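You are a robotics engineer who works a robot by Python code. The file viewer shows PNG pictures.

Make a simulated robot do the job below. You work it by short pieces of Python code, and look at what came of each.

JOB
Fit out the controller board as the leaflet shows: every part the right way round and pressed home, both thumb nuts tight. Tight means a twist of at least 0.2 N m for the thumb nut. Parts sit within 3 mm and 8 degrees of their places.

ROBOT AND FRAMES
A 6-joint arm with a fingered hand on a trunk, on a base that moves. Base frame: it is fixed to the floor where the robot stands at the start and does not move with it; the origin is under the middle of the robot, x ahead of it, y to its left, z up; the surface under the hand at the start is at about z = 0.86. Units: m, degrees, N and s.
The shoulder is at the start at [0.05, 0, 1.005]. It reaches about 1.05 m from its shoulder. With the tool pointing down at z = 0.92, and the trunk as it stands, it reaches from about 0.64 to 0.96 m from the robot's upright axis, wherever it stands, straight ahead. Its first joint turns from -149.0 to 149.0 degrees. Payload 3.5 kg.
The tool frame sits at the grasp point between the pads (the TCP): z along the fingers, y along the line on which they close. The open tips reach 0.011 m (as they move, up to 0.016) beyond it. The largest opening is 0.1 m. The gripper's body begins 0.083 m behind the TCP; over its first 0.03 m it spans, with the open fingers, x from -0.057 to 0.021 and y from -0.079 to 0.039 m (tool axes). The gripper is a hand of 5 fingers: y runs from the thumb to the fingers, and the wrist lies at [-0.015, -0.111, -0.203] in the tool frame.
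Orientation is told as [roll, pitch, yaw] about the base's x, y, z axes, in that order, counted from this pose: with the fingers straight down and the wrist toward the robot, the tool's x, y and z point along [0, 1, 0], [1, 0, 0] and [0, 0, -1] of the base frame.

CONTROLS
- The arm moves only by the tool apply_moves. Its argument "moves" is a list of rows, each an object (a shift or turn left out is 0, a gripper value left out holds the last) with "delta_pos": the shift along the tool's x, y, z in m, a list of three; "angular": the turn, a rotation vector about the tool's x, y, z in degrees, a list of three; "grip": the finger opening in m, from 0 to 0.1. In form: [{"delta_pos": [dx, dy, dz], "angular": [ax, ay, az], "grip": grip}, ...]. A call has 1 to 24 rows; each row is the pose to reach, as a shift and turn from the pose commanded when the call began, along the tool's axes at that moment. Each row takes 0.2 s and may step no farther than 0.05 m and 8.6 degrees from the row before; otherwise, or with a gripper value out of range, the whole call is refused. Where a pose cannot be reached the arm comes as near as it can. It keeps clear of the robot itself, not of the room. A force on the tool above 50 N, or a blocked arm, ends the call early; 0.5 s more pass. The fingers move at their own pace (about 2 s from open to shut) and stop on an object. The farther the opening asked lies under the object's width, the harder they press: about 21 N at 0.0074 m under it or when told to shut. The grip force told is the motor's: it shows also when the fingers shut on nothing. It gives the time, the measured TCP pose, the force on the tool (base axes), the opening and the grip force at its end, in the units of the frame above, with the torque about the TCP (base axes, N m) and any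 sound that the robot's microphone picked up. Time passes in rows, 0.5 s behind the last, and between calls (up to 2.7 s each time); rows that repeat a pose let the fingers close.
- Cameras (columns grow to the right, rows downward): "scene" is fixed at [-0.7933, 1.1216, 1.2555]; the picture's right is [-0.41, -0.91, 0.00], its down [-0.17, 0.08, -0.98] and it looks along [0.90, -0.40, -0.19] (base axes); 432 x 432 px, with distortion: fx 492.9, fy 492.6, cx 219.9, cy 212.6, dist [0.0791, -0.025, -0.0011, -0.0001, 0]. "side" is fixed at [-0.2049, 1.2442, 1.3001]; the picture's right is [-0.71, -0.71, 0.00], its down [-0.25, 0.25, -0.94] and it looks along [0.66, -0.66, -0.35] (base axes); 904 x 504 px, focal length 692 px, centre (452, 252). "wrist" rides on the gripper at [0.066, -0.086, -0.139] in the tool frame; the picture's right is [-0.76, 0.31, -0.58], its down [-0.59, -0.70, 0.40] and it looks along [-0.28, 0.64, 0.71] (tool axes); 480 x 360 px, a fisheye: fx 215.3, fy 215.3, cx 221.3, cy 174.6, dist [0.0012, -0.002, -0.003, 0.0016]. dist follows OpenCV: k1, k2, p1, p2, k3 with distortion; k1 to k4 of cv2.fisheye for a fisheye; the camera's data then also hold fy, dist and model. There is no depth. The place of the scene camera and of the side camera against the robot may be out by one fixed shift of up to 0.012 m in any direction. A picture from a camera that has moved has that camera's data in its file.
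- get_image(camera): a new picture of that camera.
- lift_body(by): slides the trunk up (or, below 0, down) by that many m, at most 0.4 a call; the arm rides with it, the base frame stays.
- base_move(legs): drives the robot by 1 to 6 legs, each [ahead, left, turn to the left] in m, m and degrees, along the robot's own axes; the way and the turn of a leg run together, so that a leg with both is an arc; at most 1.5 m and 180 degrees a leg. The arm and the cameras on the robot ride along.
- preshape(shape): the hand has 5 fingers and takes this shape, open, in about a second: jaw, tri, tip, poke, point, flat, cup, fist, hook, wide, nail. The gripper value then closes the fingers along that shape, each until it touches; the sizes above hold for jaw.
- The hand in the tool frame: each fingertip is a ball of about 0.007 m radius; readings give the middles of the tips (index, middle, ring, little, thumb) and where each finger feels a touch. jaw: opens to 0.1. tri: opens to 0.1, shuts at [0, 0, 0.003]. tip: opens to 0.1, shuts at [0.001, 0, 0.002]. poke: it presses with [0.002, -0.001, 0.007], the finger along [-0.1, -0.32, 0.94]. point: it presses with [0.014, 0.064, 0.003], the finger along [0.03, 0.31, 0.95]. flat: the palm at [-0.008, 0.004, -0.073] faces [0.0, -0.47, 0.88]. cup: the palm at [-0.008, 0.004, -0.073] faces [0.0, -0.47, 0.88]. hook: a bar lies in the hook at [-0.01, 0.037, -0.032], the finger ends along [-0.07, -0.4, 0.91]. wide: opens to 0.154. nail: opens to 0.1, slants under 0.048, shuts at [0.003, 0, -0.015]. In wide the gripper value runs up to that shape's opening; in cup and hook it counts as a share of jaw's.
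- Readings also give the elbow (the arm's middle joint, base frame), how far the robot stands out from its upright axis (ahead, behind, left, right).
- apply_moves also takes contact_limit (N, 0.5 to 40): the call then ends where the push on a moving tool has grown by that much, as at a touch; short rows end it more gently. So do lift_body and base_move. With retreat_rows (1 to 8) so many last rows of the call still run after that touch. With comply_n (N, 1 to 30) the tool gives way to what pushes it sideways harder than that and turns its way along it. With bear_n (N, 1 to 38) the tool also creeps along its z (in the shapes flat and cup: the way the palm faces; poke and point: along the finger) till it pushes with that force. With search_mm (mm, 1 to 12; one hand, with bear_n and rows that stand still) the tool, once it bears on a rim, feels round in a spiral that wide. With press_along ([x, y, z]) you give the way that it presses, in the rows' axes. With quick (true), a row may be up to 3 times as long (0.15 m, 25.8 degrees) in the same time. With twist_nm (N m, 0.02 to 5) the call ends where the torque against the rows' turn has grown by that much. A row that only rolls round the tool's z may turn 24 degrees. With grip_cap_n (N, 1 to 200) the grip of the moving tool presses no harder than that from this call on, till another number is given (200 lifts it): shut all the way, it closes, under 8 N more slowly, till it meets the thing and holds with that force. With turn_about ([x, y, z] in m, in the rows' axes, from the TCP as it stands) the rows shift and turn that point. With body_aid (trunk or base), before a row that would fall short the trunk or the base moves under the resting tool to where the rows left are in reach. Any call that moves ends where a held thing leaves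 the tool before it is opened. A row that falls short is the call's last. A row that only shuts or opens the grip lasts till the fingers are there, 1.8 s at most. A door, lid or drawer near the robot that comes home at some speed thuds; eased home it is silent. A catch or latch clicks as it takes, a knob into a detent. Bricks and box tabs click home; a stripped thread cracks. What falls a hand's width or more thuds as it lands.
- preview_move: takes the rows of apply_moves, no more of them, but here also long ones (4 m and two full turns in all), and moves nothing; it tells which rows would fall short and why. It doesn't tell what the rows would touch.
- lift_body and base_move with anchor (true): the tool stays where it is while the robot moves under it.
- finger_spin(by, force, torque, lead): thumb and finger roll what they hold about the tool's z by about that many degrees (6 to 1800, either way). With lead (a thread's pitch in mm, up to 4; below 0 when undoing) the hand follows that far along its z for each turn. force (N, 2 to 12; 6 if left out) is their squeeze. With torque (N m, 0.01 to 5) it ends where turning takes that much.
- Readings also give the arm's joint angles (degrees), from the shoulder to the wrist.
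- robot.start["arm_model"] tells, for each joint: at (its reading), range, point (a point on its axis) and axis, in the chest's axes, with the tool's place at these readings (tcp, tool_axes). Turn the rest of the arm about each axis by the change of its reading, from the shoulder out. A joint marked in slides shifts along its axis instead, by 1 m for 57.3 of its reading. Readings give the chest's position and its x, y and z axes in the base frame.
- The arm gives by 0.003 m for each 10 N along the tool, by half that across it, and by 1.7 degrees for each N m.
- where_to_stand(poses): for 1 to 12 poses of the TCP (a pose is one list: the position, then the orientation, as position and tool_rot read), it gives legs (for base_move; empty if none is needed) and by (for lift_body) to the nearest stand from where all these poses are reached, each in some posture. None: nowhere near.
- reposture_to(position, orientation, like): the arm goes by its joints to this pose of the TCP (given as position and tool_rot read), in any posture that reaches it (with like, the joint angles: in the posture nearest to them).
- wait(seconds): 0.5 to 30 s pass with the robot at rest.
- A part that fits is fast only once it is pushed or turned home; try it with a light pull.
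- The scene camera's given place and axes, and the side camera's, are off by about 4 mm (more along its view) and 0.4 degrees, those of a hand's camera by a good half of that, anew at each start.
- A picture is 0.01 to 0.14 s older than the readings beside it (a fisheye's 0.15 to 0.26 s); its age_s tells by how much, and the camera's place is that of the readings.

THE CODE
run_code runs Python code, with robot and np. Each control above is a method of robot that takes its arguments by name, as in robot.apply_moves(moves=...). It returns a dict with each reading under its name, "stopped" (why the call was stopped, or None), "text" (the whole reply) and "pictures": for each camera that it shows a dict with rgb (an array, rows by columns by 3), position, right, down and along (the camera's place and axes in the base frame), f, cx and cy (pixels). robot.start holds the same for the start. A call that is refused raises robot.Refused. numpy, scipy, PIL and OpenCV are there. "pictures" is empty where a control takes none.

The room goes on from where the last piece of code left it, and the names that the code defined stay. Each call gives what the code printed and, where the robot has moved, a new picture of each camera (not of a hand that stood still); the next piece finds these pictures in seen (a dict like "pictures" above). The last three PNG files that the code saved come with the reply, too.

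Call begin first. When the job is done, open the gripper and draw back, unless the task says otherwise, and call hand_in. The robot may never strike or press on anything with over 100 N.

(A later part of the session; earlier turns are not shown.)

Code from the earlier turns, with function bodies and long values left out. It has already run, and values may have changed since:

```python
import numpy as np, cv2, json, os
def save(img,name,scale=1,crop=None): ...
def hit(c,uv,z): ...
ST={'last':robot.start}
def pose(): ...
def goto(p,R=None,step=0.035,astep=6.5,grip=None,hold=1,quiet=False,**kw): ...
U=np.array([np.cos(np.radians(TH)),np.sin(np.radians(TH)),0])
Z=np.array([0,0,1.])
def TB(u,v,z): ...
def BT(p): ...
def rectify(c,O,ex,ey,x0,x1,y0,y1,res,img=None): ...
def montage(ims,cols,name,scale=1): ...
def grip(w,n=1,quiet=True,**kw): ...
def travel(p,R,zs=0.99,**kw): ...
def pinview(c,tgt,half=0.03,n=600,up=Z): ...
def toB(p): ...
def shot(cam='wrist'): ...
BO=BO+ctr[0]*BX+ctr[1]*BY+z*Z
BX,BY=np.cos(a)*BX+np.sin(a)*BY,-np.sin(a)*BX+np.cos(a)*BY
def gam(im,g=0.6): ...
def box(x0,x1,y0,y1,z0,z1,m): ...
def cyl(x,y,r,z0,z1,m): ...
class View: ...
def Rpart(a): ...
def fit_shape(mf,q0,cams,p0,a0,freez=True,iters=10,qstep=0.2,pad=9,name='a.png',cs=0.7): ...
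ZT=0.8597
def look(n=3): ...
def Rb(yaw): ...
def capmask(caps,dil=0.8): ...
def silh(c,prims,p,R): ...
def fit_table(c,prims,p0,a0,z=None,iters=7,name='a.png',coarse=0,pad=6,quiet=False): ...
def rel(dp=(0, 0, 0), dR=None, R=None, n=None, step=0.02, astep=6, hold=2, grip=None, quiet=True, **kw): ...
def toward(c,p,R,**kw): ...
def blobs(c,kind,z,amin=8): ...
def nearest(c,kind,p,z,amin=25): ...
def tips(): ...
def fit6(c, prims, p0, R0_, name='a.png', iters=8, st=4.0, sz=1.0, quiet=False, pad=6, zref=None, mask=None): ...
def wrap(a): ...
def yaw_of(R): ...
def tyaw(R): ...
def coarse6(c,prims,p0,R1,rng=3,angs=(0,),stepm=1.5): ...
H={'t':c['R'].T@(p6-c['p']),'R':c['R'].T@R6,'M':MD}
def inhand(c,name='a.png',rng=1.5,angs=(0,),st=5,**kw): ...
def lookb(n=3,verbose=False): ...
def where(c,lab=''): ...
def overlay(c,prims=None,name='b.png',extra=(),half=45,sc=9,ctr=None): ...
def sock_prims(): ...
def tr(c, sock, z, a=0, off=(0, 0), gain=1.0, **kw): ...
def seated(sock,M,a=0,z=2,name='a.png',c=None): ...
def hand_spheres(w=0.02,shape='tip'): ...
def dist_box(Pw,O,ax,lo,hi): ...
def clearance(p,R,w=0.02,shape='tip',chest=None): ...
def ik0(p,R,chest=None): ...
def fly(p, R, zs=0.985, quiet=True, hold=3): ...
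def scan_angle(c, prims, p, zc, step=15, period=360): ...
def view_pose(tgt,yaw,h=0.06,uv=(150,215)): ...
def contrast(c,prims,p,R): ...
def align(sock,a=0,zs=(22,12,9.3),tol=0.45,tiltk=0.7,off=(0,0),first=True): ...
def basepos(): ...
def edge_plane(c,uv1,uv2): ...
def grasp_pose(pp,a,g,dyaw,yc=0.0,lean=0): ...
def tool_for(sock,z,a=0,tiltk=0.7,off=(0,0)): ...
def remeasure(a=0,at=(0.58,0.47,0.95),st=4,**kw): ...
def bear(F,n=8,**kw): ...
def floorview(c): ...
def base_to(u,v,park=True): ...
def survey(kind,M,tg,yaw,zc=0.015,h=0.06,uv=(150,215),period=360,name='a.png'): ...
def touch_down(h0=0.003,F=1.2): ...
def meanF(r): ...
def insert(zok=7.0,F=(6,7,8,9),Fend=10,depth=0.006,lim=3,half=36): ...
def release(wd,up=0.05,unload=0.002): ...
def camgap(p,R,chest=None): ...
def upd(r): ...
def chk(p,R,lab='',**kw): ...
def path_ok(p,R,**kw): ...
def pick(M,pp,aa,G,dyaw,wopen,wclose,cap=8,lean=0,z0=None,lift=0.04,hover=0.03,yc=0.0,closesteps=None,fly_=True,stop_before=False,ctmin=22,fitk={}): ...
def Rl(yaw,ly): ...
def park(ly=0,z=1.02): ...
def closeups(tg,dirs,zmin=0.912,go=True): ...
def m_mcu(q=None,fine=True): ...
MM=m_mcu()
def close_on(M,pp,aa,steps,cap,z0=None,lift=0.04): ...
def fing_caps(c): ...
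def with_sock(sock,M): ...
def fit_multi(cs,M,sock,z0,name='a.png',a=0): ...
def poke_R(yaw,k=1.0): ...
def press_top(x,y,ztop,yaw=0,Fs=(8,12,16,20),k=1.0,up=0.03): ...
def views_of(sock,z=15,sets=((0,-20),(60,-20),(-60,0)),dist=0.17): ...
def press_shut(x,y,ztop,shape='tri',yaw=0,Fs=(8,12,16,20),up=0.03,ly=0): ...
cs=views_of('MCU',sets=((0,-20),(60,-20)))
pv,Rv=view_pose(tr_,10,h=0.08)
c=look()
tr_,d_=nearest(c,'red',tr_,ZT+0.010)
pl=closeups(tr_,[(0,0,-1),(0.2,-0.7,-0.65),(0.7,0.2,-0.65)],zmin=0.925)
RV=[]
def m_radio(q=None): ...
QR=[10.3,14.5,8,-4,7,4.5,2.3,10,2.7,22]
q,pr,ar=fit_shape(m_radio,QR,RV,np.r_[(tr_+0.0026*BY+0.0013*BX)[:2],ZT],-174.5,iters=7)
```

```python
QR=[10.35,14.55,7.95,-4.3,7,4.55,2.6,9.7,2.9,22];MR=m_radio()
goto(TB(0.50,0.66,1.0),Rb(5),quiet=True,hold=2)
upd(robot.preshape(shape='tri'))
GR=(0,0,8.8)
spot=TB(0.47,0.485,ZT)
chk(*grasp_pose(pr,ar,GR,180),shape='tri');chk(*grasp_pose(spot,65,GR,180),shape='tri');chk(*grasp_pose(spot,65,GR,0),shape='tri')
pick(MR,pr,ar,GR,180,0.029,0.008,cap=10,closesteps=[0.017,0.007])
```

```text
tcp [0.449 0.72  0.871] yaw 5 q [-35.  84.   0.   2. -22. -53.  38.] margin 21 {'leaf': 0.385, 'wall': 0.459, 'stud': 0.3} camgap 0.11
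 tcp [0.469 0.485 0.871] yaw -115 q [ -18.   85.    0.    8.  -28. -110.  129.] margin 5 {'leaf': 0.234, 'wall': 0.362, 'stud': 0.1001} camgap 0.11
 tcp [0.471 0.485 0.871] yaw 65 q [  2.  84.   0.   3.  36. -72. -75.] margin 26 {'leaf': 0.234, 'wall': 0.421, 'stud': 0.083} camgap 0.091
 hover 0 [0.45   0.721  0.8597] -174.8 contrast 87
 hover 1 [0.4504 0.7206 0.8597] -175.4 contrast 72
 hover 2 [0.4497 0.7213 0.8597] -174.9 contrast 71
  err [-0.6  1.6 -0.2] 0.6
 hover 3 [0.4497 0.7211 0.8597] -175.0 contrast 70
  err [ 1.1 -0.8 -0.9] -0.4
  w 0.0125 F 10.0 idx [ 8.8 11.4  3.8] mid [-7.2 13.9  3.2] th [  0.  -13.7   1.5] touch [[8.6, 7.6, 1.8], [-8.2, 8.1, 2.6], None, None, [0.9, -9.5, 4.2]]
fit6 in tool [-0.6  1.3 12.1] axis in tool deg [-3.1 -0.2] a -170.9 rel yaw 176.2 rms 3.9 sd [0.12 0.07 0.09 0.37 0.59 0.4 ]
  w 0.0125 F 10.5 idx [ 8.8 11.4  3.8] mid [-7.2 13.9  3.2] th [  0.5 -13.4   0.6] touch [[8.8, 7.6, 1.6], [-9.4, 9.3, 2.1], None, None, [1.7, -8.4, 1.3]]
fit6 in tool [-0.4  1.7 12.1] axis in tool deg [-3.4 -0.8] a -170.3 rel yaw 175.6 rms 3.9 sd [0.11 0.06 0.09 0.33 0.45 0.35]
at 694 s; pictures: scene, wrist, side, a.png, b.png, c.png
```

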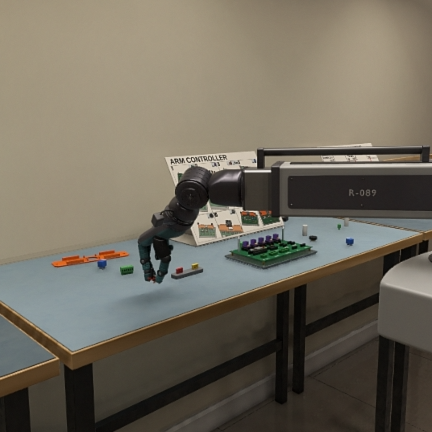

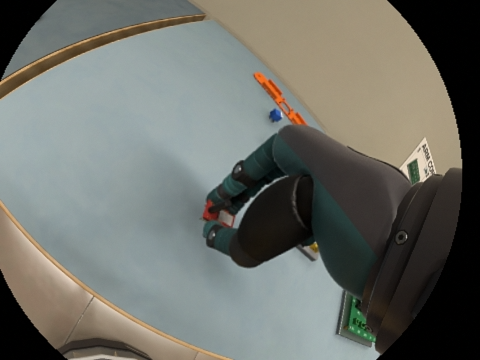

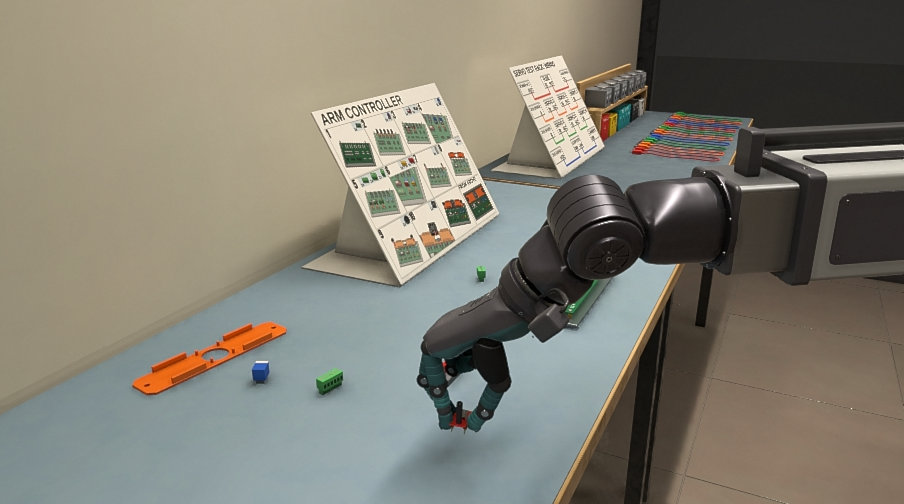

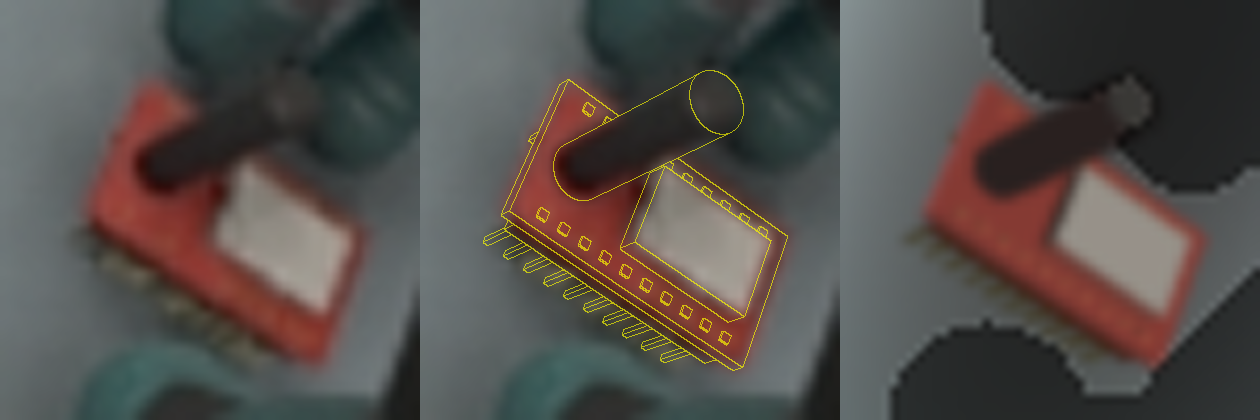

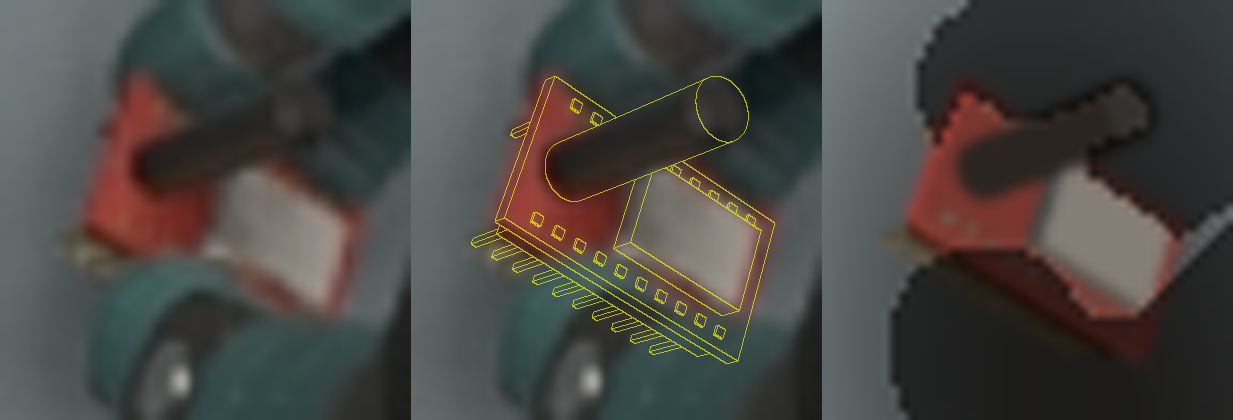

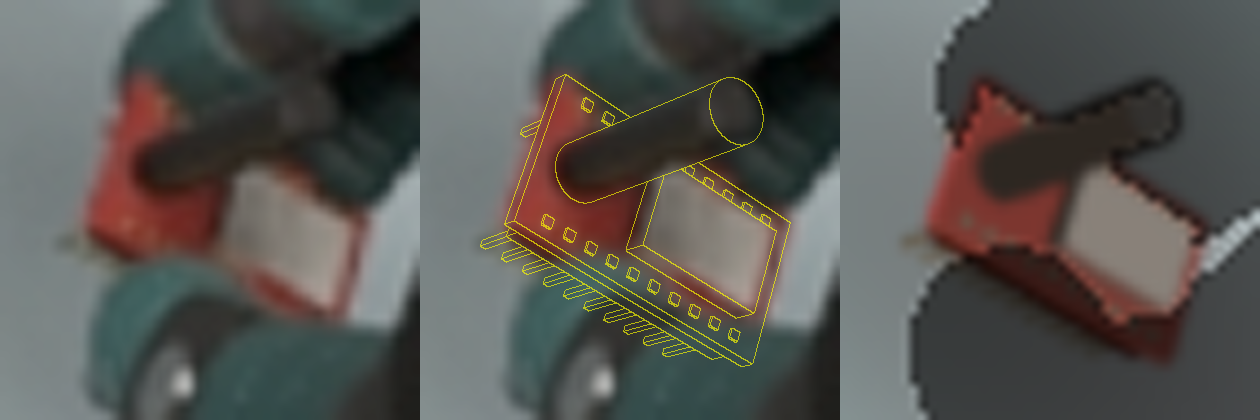

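```python
def place_table(spot,a,wopen,zt=0.93,tiltk=0.9,go=True):
    xy=toB(spot)[:2];zb=(ZT-BO[2])*1000
    pt,Rt=tool_for(xy,zb,a,tiltk)
    if go:
        pu=np.r_[pt[:2],zt];print(path_ok(pu,Rt,shape=ST['last']['shape']));goto(pu,Rt,step=0.025,hold=3,quiet=True)
    c=look();toward(c,pt+0.004*Z,Rt,step=0.012,hold=3,contact_limit=3)
    r=rel([0,0,-0.007],step=0.001,hold=2,contact_limit=2)
    c=look();p=c['p']+c['R']@H['t'];print('height',(p[2]-ZT)*1000)
    w0=wopen
    grip(w0,2);upd(robot.wait(seconds=1.0));tips()
    rel([0,0,0.012],step=0.004,hold=0);rel([0,0,0.035],step=0.012,hold=3)
    c=look();return fit_table(c,H['M'],p,a,coarse=3)
goto(pose()[0]+0.02*Z,quiet=True,hold=2)
goto(TB(0.49,0.60,0.935),Rb(-50),quiet=True,hold=2)
pr,ar=place_table(spot,74,0.029,zt=0.92)
```

```text
[0.253  0.357  0.1022 0.078  0.1873 0.0007 0.0357]
time_s=704.2 position=[0.2931, 0.611, 0.8715] tool_rot=[-3.1, 0.8, -91.8] wrist_force=[-0.1, 0.2, 0.1] ft_torque=[0.0, -0.05, 0.0] width=0.0135 grasp_force=9.9 joint angles=[-17.6, 85.5, 0.0, 8.1, -27.8, -109.3, 122.8] STOPPED:stopped in row 7: the force on the tool changed by as much as was asked; the commanded pose now lies on the row's line, as far along as the tool got | touch: [[0.0081, 0.0083, 0.0023], [-0.0084, 0.0092, 0.0019], -, -, [0.0008, -0.0082, 0.0019]] | joints allow a turn about the tool's z of: [10.0, -70.0] | stopped in row 7: the force on the tool changed by as much as was asked; the commanded pose now lies on the row's line, as far along as the tool got
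height -0.20723553579948817
  w 0.0276 F 0.1 idx [ 7.5 22.2  4.3] mid [-8.8 22.   4. ] th [ -0.9 -23.2   3.7] touch [None, None, None, None, [4.2, -26.2, 13.0]]
fit [0.4707 0.482  0.8597] a 61.0 rms 5.5 sd [0.07 0.07 0.38] in tool mm [ 2.8  3.7 58.1]
at 709 s; pictures: scene, wrist, side, a.png
```

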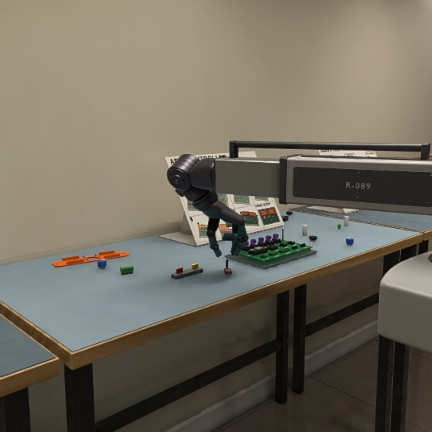

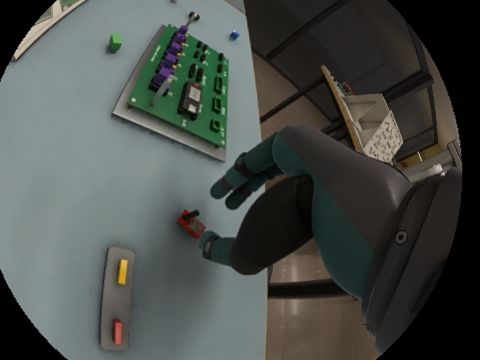

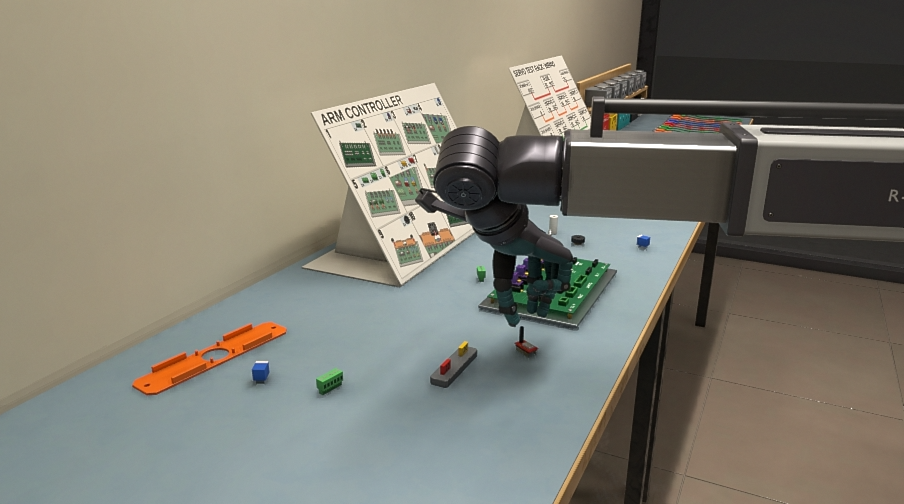

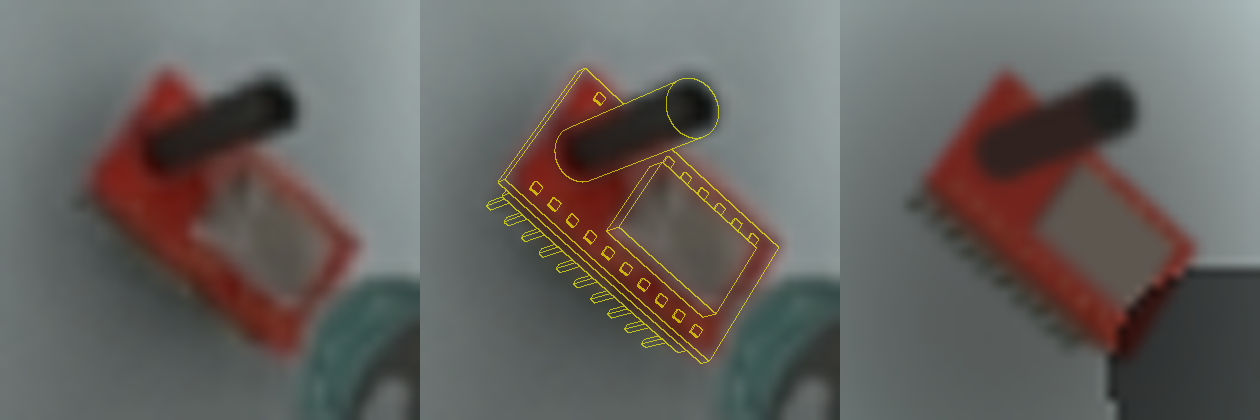

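```python
goto(TB(0.50,0.52,0.95),Rb(-60),quiet=True,hold=1)
goto(TB(0.54,0.52,0.96),Rb(10),quiet=True,hold=2)
pg,Rg=grasp_pose(pr,ar,GR,0);chk(pg,Rg,shape='tri');chk(pg+0.05*Z,Rg,shape='tri')
print(path_ok(pg+0.06*Z,Rg));goto(pg+0.06*Z,Rg,quiet=True,hold=3)
pick(MR,pr,ar,(0,0,8.9),0,0.029,0.008,cap=10,closesteps=[0.017,0.007],fly_=False,hover=0.035)
```

```text
tcp [0.472 0.482 0.871] yaw 61 q [  2.  84.   0.   2.  35. -70. -72.] margin 22 {'leaf': 0.23, 'wall': 0.42, 'stud': 0.0809} camgap 0.094
 tcp [0.472 0.482 0.921] yaw 61 q [  2.  90.   0.   2.  34. -75. -69.] margin 20 {'leaf': 0.248, 'wall': 0.42, 'stud': 0.0909} camgap 0.089
[0.221  0.365  0.0953 0.0263 0.2783 0.0385 0.0144]
 hover 0 [0.4704 0.4818 0.8597] 61.4 contrast 94
 hover 1 [0.4708 0.4832 0.8597] 60.5 contrast 79
time_s=719.4 position=[0.2922, 0.606, 0.8732] tool_rot=[-0.2, -0.1, 79.4] wrist_force=[0.0, -0.3, 0.2] ft_torque=[0.0, 0.0, 0.02] width=0.0287 grasp_force=0.0 joint angles=[2.7, 84.4, 0.0, 2.1, 35.0, -69.9, -71.9] STOPPED:stopped in row 6: the force on the tool changed by as much as was asked; the commanded pose now lies on the row's line, as far along as the tool got | mean force: [-0.28, -0.43, 2.86] | joints allow a turn about the tool's z of: [20.0, -80.0] | stopped in row 6: the force on the tool changed by as much as was asked; the commanded pose now lies on the row's line, as far along as the tool got
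Traceback (most recent call last):
  File "code93", line 6, in <module>
    pick(MR,pr,ar,(0,0,8.9),0,0.029,0.008,cap=10,closesteps=[0.017,0.007],fly_=False,hover=0.035)
    ~~~~^^^^^^^^^^^^^^^^^^^^^^^^^^^^^^^^^^^^^^^^^^^^^^^^^^^^^^^^^^^^^^^^^^^^^^^^^^^^^^^^^^^^^^^^^
  File "code69", line 22, in pick
    if r['stopped']: raise RuntimeError('contact on the way down')
                     ^^^^^^^^^^^^^^^^^^^^^^^^^^^^^^^^^^^^^^^^^^^^^
RuntimeError: contact on the way down
at 719 s; pictures: scene, wrist, side, a.png
```

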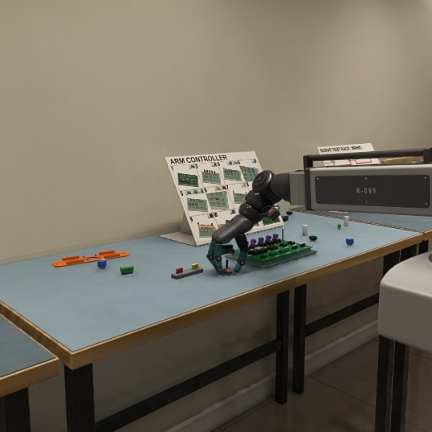

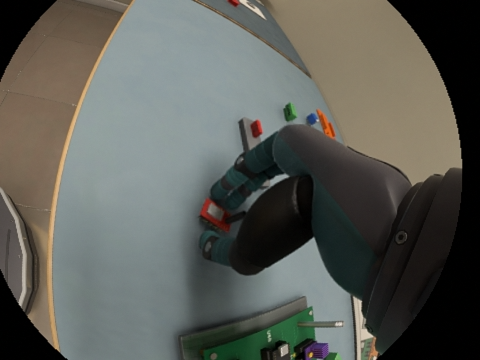

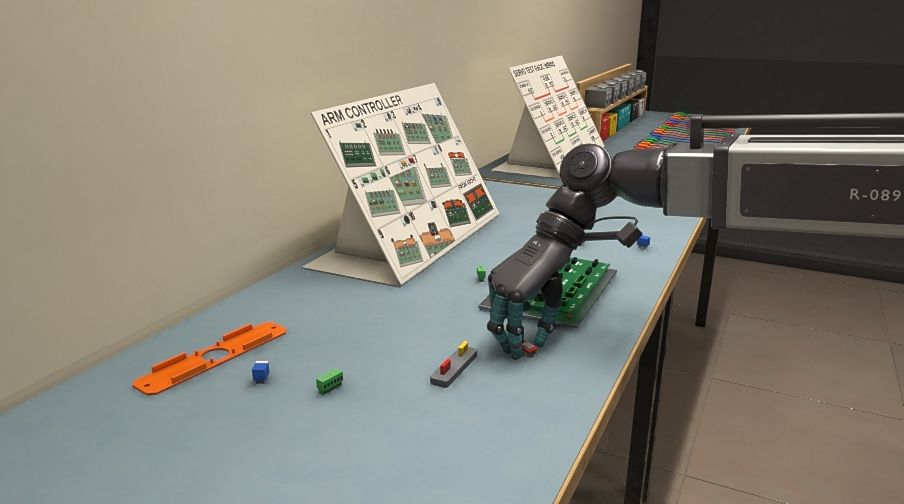

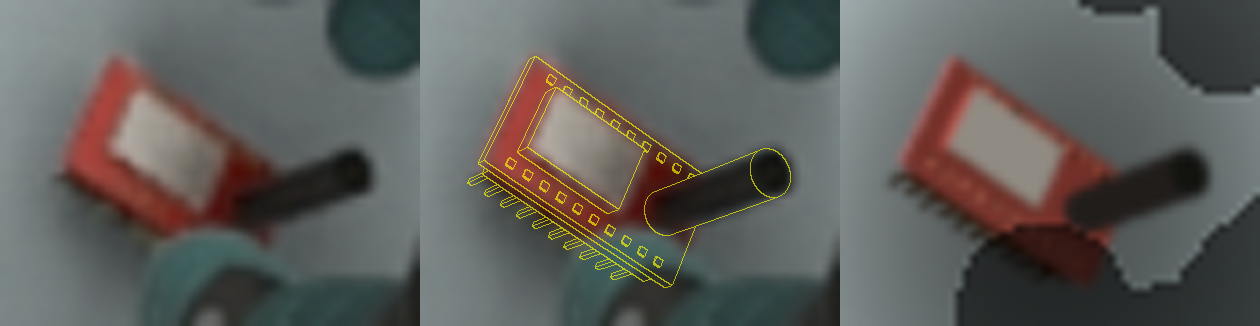

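```python
c=look();pr,ar=fit_table(c,MR,pr,ar,name='a.png')
pg,Rg=grasp_pose(pr,ar,(0,0,9.4),0);e=(pg-c['p'])*1000;print(e,wrap(tyaw(Rg)-tyaw(c['R'])))
if np.abs(e[:2]).max()>0.8:
    d=pg-c['p'];d[2]=0;rel(d,hold=3)
H.clear();H['Rn']=grasp_pose(np.zeros(3),0,GR,0)[1].T@Rpart(0)
c=close_on(MR,pr,ar,[0.017,0.007],10)
```

```text
fit [0.471  0.4826 0.8597] a 61.2 rms 6.6 sd [0.06 0.07 0.37] in tool mm [ 0.7  1.8 13.1]
[ 0.7177  1.7435 -0.93  ] 0.6474902567674121
  w 0.0111 F 10.0 idx [ 9.5 13.4  2.7] mid [-9.1 12.2  3.5] th [  0.1 -12.7   3.1] touch [[8.5, 7.9, 3.0], [-8.6, 8.1, 5.0], None, None, [-0.2, -7.8, 2.8]]
fit6 in tool [ 6.1 -3.3 11.8] axis in tool deg [-11.1  10.1] a 61.2 rel yaw -0.6 rms 4.0 sd [0.1  0.09 0.1  0.52 0.46 0.3 ]
  w 0.011 F 10.2 idx [ 9.5 13.4  2.7] mid [-9.1 12.2  3.5] th [  0.1 -12.7   3.1] touch [[8.8, 7.9, 3.2], [-9.2, 8.3, 3.6], None, None, [0.0, -7.6, 3.7]]
fit6 in tool [ 5.2 -1.3 11.8] axis in tool deg [-8.7  4.1] a 62.0 rel yaw -1.5 rms 4.3 sd [0.1  0.1  0.1  0.68 0.48 0.33]
at 726 s; pictures: scene, wrist, side, a.png, b.png, c.png
```

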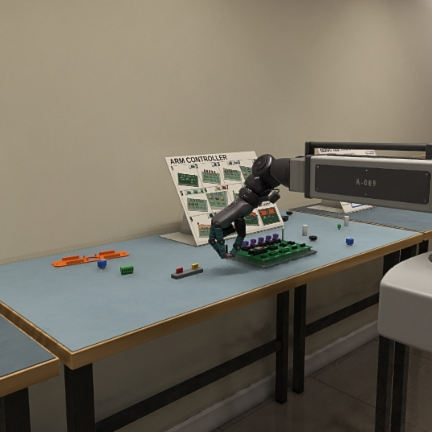

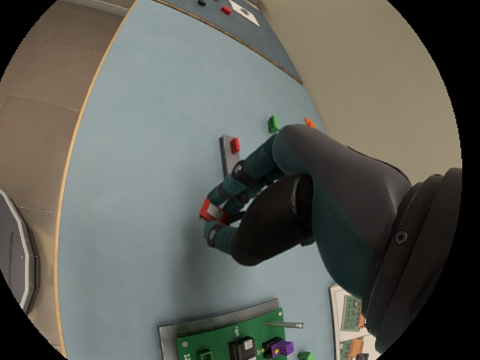

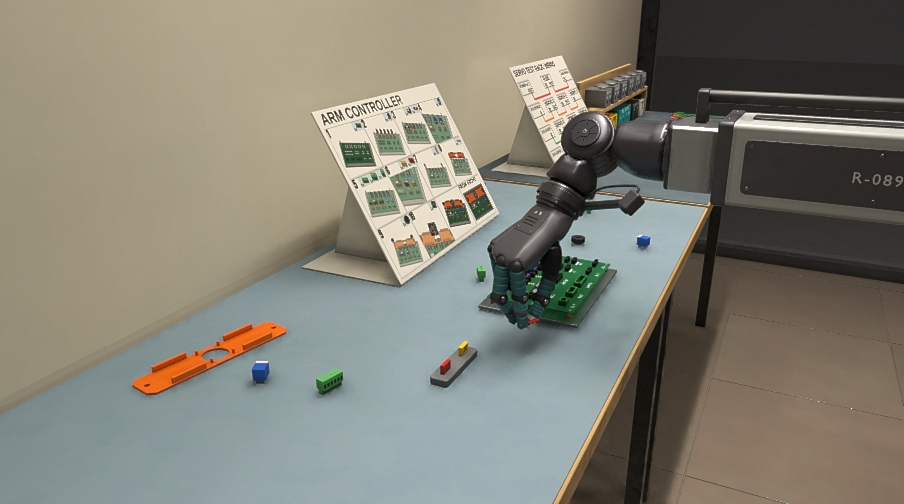

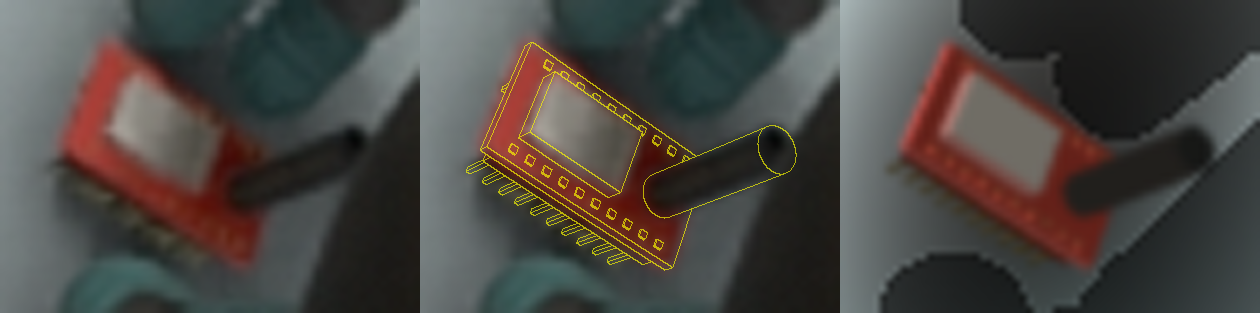

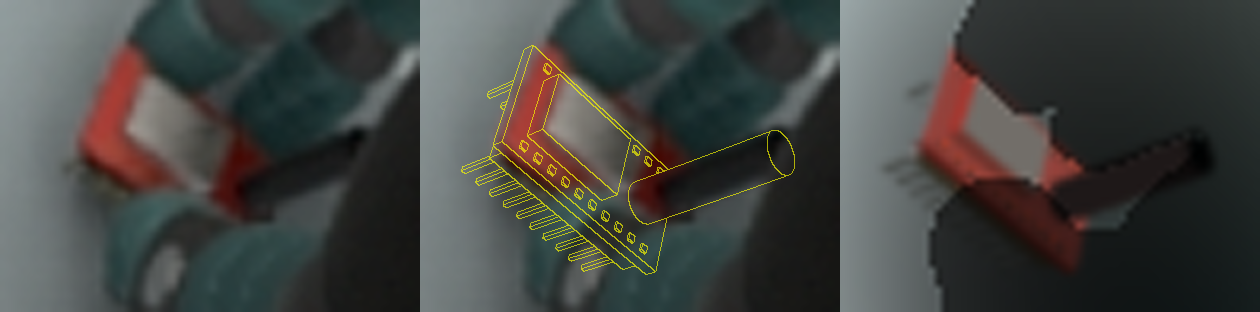

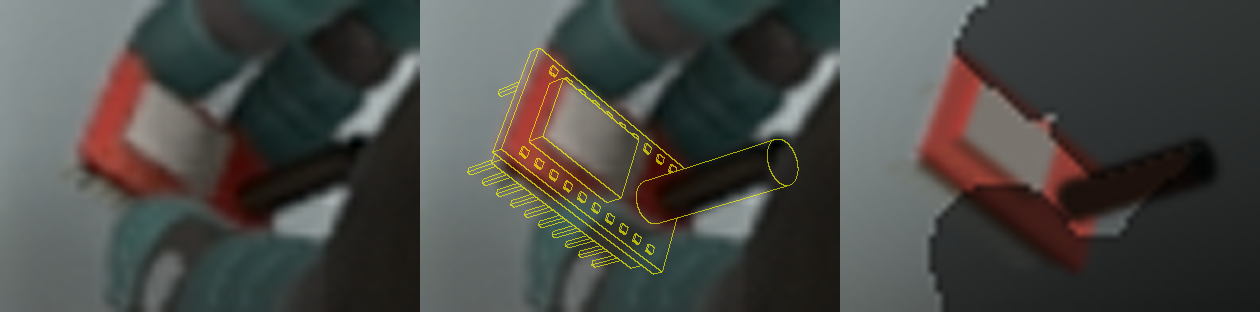

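```python
_View=View
class View(_View):
    def __init__(s,c,prims,p,R,pad=6,ss=4,mask=None,blur=0.65):
        _View.__init__(s,c,prims,p,R,pad,ss,mask,blur)
        if mask is not None and c['rd']['shape'] in('tip','tri'):
            th,ix=fing_caps(c);x0,y0,x1,y1=s.roi
            F=cv2.GaussianBlur(capmask(ix,-0.8).astype(np.float32),(5,5),0.8)[y0:y1,x0:x1].ravel()
            if F.sum()>5: s.bg=np.c_[s.bg*(1-F)[:,None],s.bg[:,:3]*F[:,None]]
def handmask(c,prims,p,R):
    if c['rd']['shape'] not in('tip','tri'): return np.ones((360,480),np.float32)
    th,ix=fing_caps(c);s=cv2.dilate(silh(c,prims,p,R),np.ones((3,3),np.uint8))>0
    edge=capmask(ix,1.0)&~capmask(ix,-2.4)
    m=(~(capmask(th)|(capmask(ix,1.0)&~s))).astype(np.float32)
    m[edge&s&~(silh(c,prims,p,R)>0)]*=0.4
    return m
goto(TB(0.56,0.55,0.97),Rb(20),quiet=True,hold=1)
goto(TB(0.62,0.66,0.97),Rb(0),quiet=True,hold=3);tips()
c=look(6)
H['t']=np.array([0.0008,0,0.0128]);H['R']=H['Rn'].copy()
inhand(c,rng=3,st=2.5,name='a.png');inhand(c,rng=0,st=4,name='b.png')
```

```text
w 0.0111 F 10.2 idx [ 9.5 13.4  2.7] mid [-9.1 12.2  3.5] th [  0.1 -12.7   3.1] touch [[8.6, 8.1, 3.3], [-9.0, 9.0, 3.7], None, None, [-0.4, -7.5, 3.1]]
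fit6 in tool [ 2.2  0.5 12.8] axis in tool deg [-1.4  1.3] a 0.4 rel yaw -0.2 rms 3.9 sd [0.08 0.06 0.08 0.33 0.39 0.31]
fit6 in tool [ 2.   0.5 12.8] axis in tool deg [-1.   1.7] a 0.1 rel yaw 0.1 rms 3.8 sd [0.08 0.05 0.08 0.3  0.38 0.29]
at 729 s; pictures: scene, wrist, side, a.png, b.png
```

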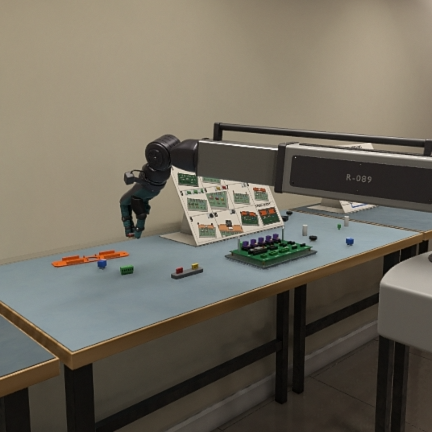

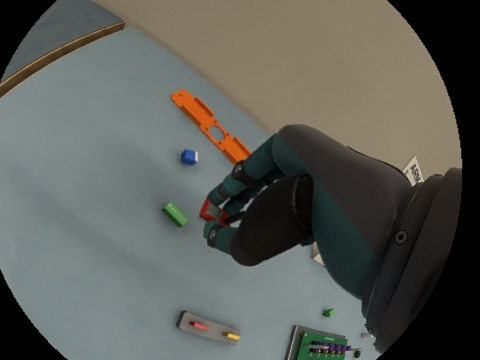

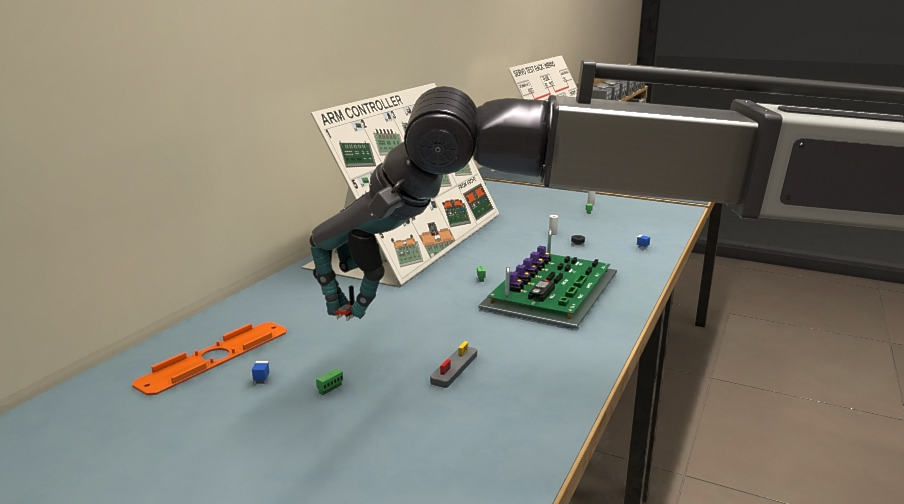

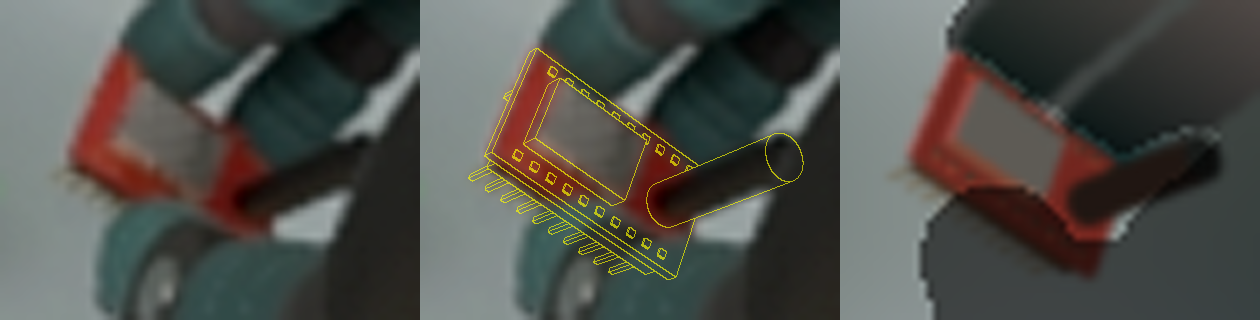

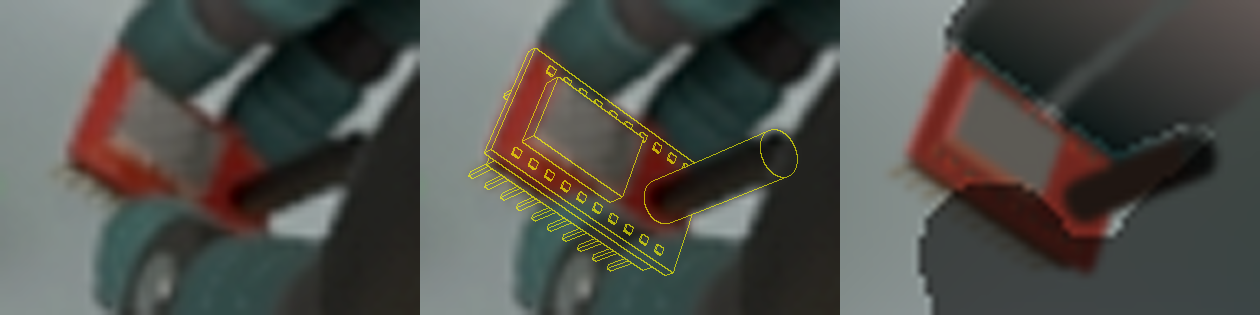

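```python
import inspect
print(basepos())
print(H)
```

```text
(array([-0.1352,  0.4041]), 18.3)
{'Rn': array([[-1.,  0.,  0.],
       [ 0.,  1.,  0.],
       [ 0.,  0., -1.]]), 't': array([0.002 , 0.0005, 0.0128]), 'R': array([[-0.9999, -0.0012, -0.0169],
       [-0.0017,  0.9996,  0.0295],
       [ 0.0169,  0.0295, -0.9994]]), 'M': [('b', array([-14.55,  -7.95,   8.75]), array([14.55,  7.95, 10.35]), 0), ('b', array([-11.3 ,  -4.55,  10.35]), array([ 2.7 ,  4.55, 12.95]), 1), ('c', array([ 9.7 ,  0.  , 10.35]), array([ 2.9 ,  2.9 , 32.35]), 2), ('b', array([-12.7 ,  -7.6 ,   6.25]), array([12.7 , -5.1 ,  8.75]), 3), ('b', array([-11.75,  -6.67,   0.  ]), array([-11.11,  -6.03,   6.25]), 4), ('b', array([-11.93,  -6.85,  10.35]), array([-10.93,  -5.85,  10.65]), 5), ('b', array([-9.21, -6.67,  0.  ]), array([-8.57, -6.03,  6.25]), 4), ('b', array([-9.39, -6.85, 10.35]), array([-8.39, -5.85, 10.65]), 5), ('b', array([-6.67, -6.67,  0.  ]), array([-6.03, -6.03,  6.25]), 4), ('b', array([-6.85, -6.85, 10.35]), array([-5.85, -5.85, 10.65]), 5), ('b', array([-4.13, -6.67,  0.  ]), array([-3.49, -6.03,  6.25]), 4), ('b', array([-4.31, -6.85, 10.35]), array([-3.31, -5.85, 10.65]), 5), ('b', array([-1.59, -6.67,  0.  ]), array([-0.95, -6.03,  6.25]), 4), ('b', array([-1.77, -6.85, 10.35]), array([-0.77, -5.85, 10.65]), 5), ('b', array([ 0.95, -6.67,  0.  ]), array([ 1.59, -6.03,  6.25]), 4), ('b', array([ 0.77, -6.85, 10.35]), array([ 1.77, -5.85, 10.65]), 5), ('b', array([ 3.49, -6.67,  0.  ]), array([ 4.13, -6.03,  6.25]), 4), ('b', array([ 3.31, -6.85, 10.35]), array([ 4.31, -5.85, 10.65]), 5), ('b', array([ 6.03, -6.67,  0.  ]), array([ 6.67, -6.03,  6.25]), 4), ('b', array([ 5.85, -6.85, 10.35]), array([ 6.85, -5.85, 10.65]), 5), ('b', array([ 8.57, -6.67,  0.  ]), array([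 9.21, -6.03,  6.25]), 4), ('b', array([ 8.39, -6.85, 10.35]), array([ 9.39, -5.85, 10.65]), 5), ('b', array([11.11, -6.67,  0.  ]), array([11.75, -6.03,  6.25]), 4), ('b', array([10.93, -6.85, 10.35]), array([11.93, -5.85, 10.65]), 5), ('b', array([-12.7 ,   5.1 ,   6.25]), array([12.7 ,  7.6 ,  8.75]), 3), ('b', array([-11.75,   6.03,   0.  ]), array([-11.11,   6.67,   6.25]), 4), ('b', array([-11.93,   5.85,  10.35]), array([-10.93,   6.85,  10.65]), 5), ('b', array([-9.21,  6.03,  0.  ]), array([-8.57,  6.67,  6.25]), 4), ('b', array([-9.39,  5.85, 10.35]), array([-8.39,  6.85, 10.65]), 5), ('b', array([-6.67,  6.03,  0.  ]), array([-6.03,  6.67,  6.25]), 4), ('b', array([-6.85,  5.85, 10.35]), array([-5.85,  6.85, 10.65]), 5), ('b', array([-4.13,  6.03,  0.  ]), array([-3.49,  6.67,  6.25]), 4), ('b', array([-4.31,  5.85, 10.35]), array([-3.31,  6.85, 10.65]), 5), ('b', array([-1.59,  6.03,  0.  ]), array([-0.95,  6.67,  6.25]), 4), ('b', array([-1.77,  5.85, 10.35]), array([-0.77,  6.85, 10.65]), 5), ('b', array([0.95, 6.03, 0.  ]), array([1.59, 6.67, 6.25]), 4), ('b', array([ 0.77,  5.85, 10.35]), array([ 1.77,  6.85, 10.65]), 5), ('b', array([3.49, 6.03, 0.  ]), array([4.13, 6.67, 6.25]), 4), ('b', array([ 3.31,  5.85, 10.35]), array([ 4.31,  6.85, 10.65]), 5), ('b', array([6.03, 6.03, 0.  ]), array([6.67, 6.67, 6.25]), 4), ('b', array([ 5.85,  5.85, 10.35]), array([ 6.85,  6.85, 10.65]), 5), ('b', array([8.57, 6.03, 0.  ]), array([9.21, 6.67, 6.25]), 4), ('b', array([ 8.39,  5.85, 10.35]), array([ 9.39,  6.85, 10.65]), 5), ('b', array([11.11,  6.03,  0.  ]), array([11.75,  6.67,  6.25]), 4), ('b', array([10.93,  5.85, 10.35]), array([11.93,  6.85, 10.65]), 5)]}
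at 729 s; pictures: none, as the robot has not moved
```

```python
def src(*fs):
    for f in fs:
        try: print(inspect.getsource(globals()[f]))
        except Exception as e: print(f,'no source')
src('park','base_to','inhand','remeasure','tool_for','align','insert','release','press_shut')
```

```text
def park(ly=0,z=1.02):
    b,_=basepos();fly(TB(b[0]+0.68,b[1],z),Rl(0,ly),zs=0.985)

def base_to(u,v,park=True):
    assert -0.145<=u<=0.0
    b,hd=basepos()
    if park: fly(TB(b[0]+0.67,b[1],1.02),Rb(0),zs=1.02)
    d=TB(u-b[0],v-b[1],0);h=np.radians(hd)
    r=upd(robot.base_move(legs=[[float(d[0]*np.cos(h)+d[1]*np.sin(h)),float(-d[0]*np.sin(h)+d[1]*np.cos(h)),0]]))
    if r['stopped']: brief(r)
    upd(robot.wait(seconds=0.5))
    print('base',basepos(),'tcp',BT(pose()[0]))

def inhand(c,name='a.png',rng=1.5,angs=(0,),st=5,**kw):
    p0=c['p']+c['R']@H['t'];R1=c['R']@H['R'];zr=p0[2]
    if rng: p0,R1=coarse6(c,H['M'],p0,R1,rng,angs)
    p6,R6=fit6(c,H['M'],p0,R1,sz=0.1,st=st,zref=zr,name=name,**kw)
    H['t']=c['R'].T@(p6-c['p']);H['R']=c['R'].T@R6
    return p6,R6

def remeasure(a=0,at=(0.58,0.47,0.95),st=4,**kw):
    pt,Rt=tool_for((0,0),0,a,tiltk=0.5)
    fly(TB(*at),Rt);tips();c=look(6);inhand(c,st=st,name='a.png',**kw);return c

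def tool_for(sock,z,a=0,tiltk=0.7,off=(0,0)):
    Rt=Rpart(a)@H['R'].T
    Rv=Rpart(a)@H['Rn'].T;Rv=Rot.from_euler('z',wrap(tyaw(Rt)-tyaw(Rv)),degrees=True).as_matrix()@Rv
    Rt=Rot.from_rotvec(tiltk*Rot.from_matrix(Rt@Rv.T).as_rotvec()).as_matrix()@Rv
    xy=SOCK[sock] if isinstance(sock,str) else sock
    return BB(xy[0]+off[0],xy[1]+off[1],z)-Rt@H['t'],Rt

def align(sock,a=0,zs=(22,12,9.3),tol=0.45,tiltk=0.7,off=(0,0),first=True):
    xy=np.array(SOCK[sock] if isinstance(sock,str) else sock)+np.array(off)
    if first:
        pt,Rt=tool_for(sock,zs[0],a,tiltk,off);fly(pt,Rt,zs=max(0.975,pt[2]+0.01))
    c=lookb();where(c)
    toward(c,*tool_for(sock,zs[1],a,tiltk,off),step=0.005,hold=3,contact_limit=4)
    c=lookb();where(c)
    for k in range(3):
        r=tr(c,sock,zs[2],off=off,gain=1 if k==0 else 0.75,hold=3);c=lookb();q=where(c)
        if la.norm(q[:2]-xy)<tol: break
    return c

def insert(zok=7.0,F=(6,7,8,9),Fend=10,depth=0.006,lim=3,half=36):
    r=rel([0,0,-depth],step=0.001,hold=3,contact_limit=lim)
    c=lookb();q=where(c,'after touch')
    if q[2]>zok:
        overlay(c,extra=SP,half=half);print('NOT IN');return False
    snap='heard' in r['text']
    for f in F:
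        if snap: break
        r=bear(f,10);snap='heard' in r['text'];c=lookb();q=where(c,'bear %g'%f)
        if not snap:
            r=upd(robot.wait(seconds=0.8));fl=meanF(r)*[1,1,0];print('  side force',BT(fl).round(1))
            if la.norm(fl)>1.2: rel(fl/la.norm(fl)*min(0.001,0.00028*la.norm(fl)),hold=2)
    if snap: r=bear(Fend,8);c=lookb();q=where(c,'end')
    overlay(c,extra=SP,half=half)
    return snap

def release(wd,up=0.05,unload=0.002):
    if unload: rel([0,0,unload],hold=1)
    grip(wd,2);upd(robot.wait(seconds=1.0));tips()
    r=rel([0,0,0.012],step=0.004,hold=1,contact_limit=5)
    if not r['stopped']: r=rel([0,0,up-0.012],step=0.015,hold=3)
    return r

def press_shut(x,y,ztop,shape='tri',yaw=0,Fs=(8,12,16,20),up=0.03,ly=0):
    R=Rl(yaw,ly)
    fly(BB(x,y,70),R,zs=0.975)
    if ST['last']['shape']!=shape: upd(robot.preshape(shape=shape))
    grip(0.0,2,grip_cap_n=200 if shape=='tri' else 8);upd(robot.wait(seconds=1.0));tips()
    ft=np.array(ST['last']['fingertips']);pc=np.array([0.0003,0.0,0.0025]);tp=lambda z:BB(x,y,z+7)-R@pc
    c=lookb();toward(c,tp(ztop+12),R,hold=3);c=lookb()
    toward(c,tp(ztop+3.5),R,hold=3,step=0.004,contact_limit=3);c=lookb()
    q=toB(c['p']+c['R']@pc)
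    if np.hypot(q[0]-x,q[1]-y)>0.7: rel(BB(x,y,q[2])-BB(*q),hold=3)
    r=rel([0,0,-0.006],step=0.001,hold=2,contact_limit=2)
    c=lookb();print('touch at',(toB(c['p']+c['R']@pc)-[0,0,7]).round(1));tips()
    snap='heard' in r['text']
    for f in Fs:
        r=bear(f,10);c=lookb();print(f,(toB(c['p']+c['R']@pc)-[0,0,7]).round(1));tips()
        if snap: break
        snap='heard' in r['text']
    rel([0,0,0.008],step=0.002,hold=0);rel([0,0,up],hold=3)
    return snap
at 729 s; pictures: none, as the robot has not moved
```

```python
park();base_to(-0.13,0.02,park=False)
pt,Rt=tool_for('RADIO',25,0,0.9);chk(pt,Rt,'above',shape='tri')
pt2,Rt2=tool_for('RADIO',2,0,0.9);chk(pt2,Rt2,'home',shape='tri')
tips();c=look(6);inhand(c,rng=1.5,st=4)
```

```text
base (array([-0.1319,  0.0217]), 17.6) tcp [0.5451 0.0131 1.0183]
above tcp [0.5   0.278 0.918] yaw 0 q [-29.  89.   0.   3. -21. -56.  34.] margin 26 {'leaf': 0.202, 'wall': 0.414, 'stud': 0.0593} camgap 0.11
home tcp [0.5   0.278 0.895] yaw 0 q [-29.  87.   0.   3. -22. -54.  35.] margin 27 {'leaf': 0.194, 'wall': 0.414, 'stud': 0.0495} camgap 0.11
  w 0.0103 F 9.3 idx [ 8.8 12.7  2.7] mid [-8.6 12.9  3.8] th [ -1.3 -14.2   2.9] touch [[9.2, 7.3, 3.1], [-8.3, 7.4, 2.1], None, None, [-1.2, -8.5, 3.2]]
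fit6 in tool [ 2.   0.2 12.6] axis in tool deg [-2.   0.4] a 1.2 rel yaw -2.2 rms 4.2 sd [0.07 0.05 0.07 0.26 0.31 0.23]
at 736 s; pictures: scene, wrist, side, a.png
```

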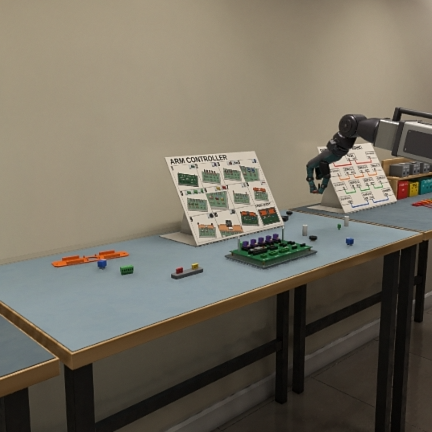

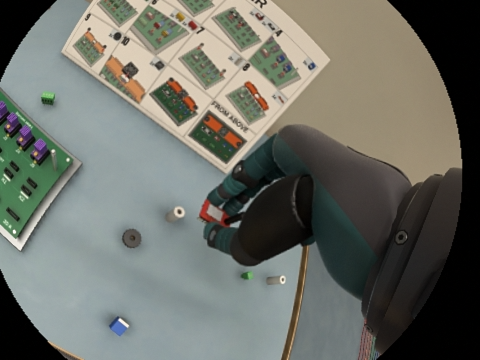

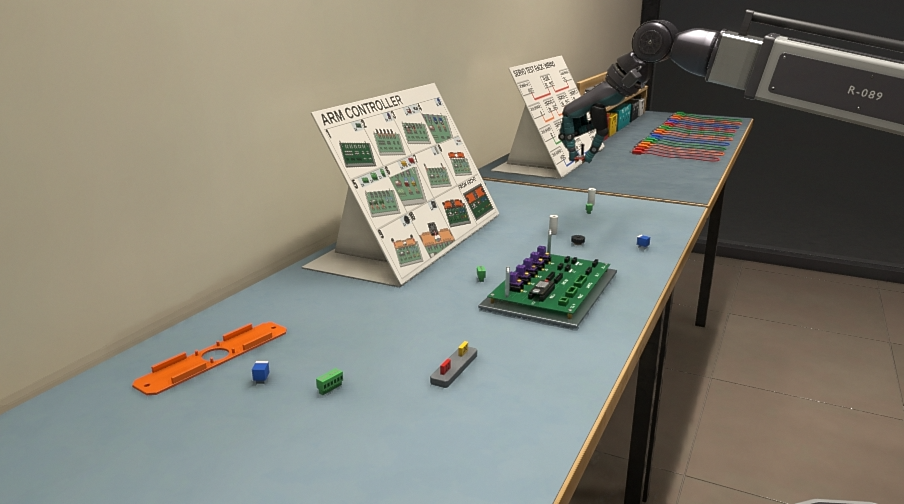

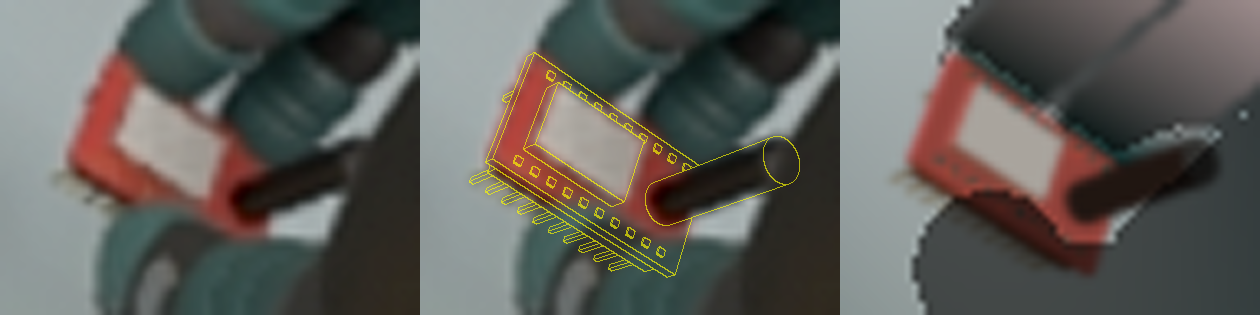

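```python
pt,Rt=tool_for('RADIO',60,0,0.9);fly(pt,Rt,zs=0.99);tips()
c=lookb(6);inhand(c,rng=0,st=4);
c=lookb(6);inhand(c,rng=0,st=4,name='c.png');
```

```text
w 0.011 F 10.1 idx [ 8.8 12.7  2.7] mid [-9.2 12.1  2.5] th [  0.3 -14.4   2.9] touch [[9.4, 7.3, 3.0], [-9.1, 6.6, 2.9], None, None, [-0.1, -8.6, 2.8]]
fit6 in tool [ 1.5 -0.1 12.7] axis in tool deg [-0.8  1.4] a -1.1 rel yaw -1.2 rms 5.8 sd [0.12 0.08 0.12 0.57 0.52 0.43]
fit6 in tool [ 1.4 -0.2 12.7] axis in tool deg [-0.6  1.9] a -1.4 rel yaw -0.9 rms 5.7 sd [0.1  0.08 0.11 0.6  0.54 0.47]
at 739 s; pictures: scene, wrist, side, a.png, c.png
```

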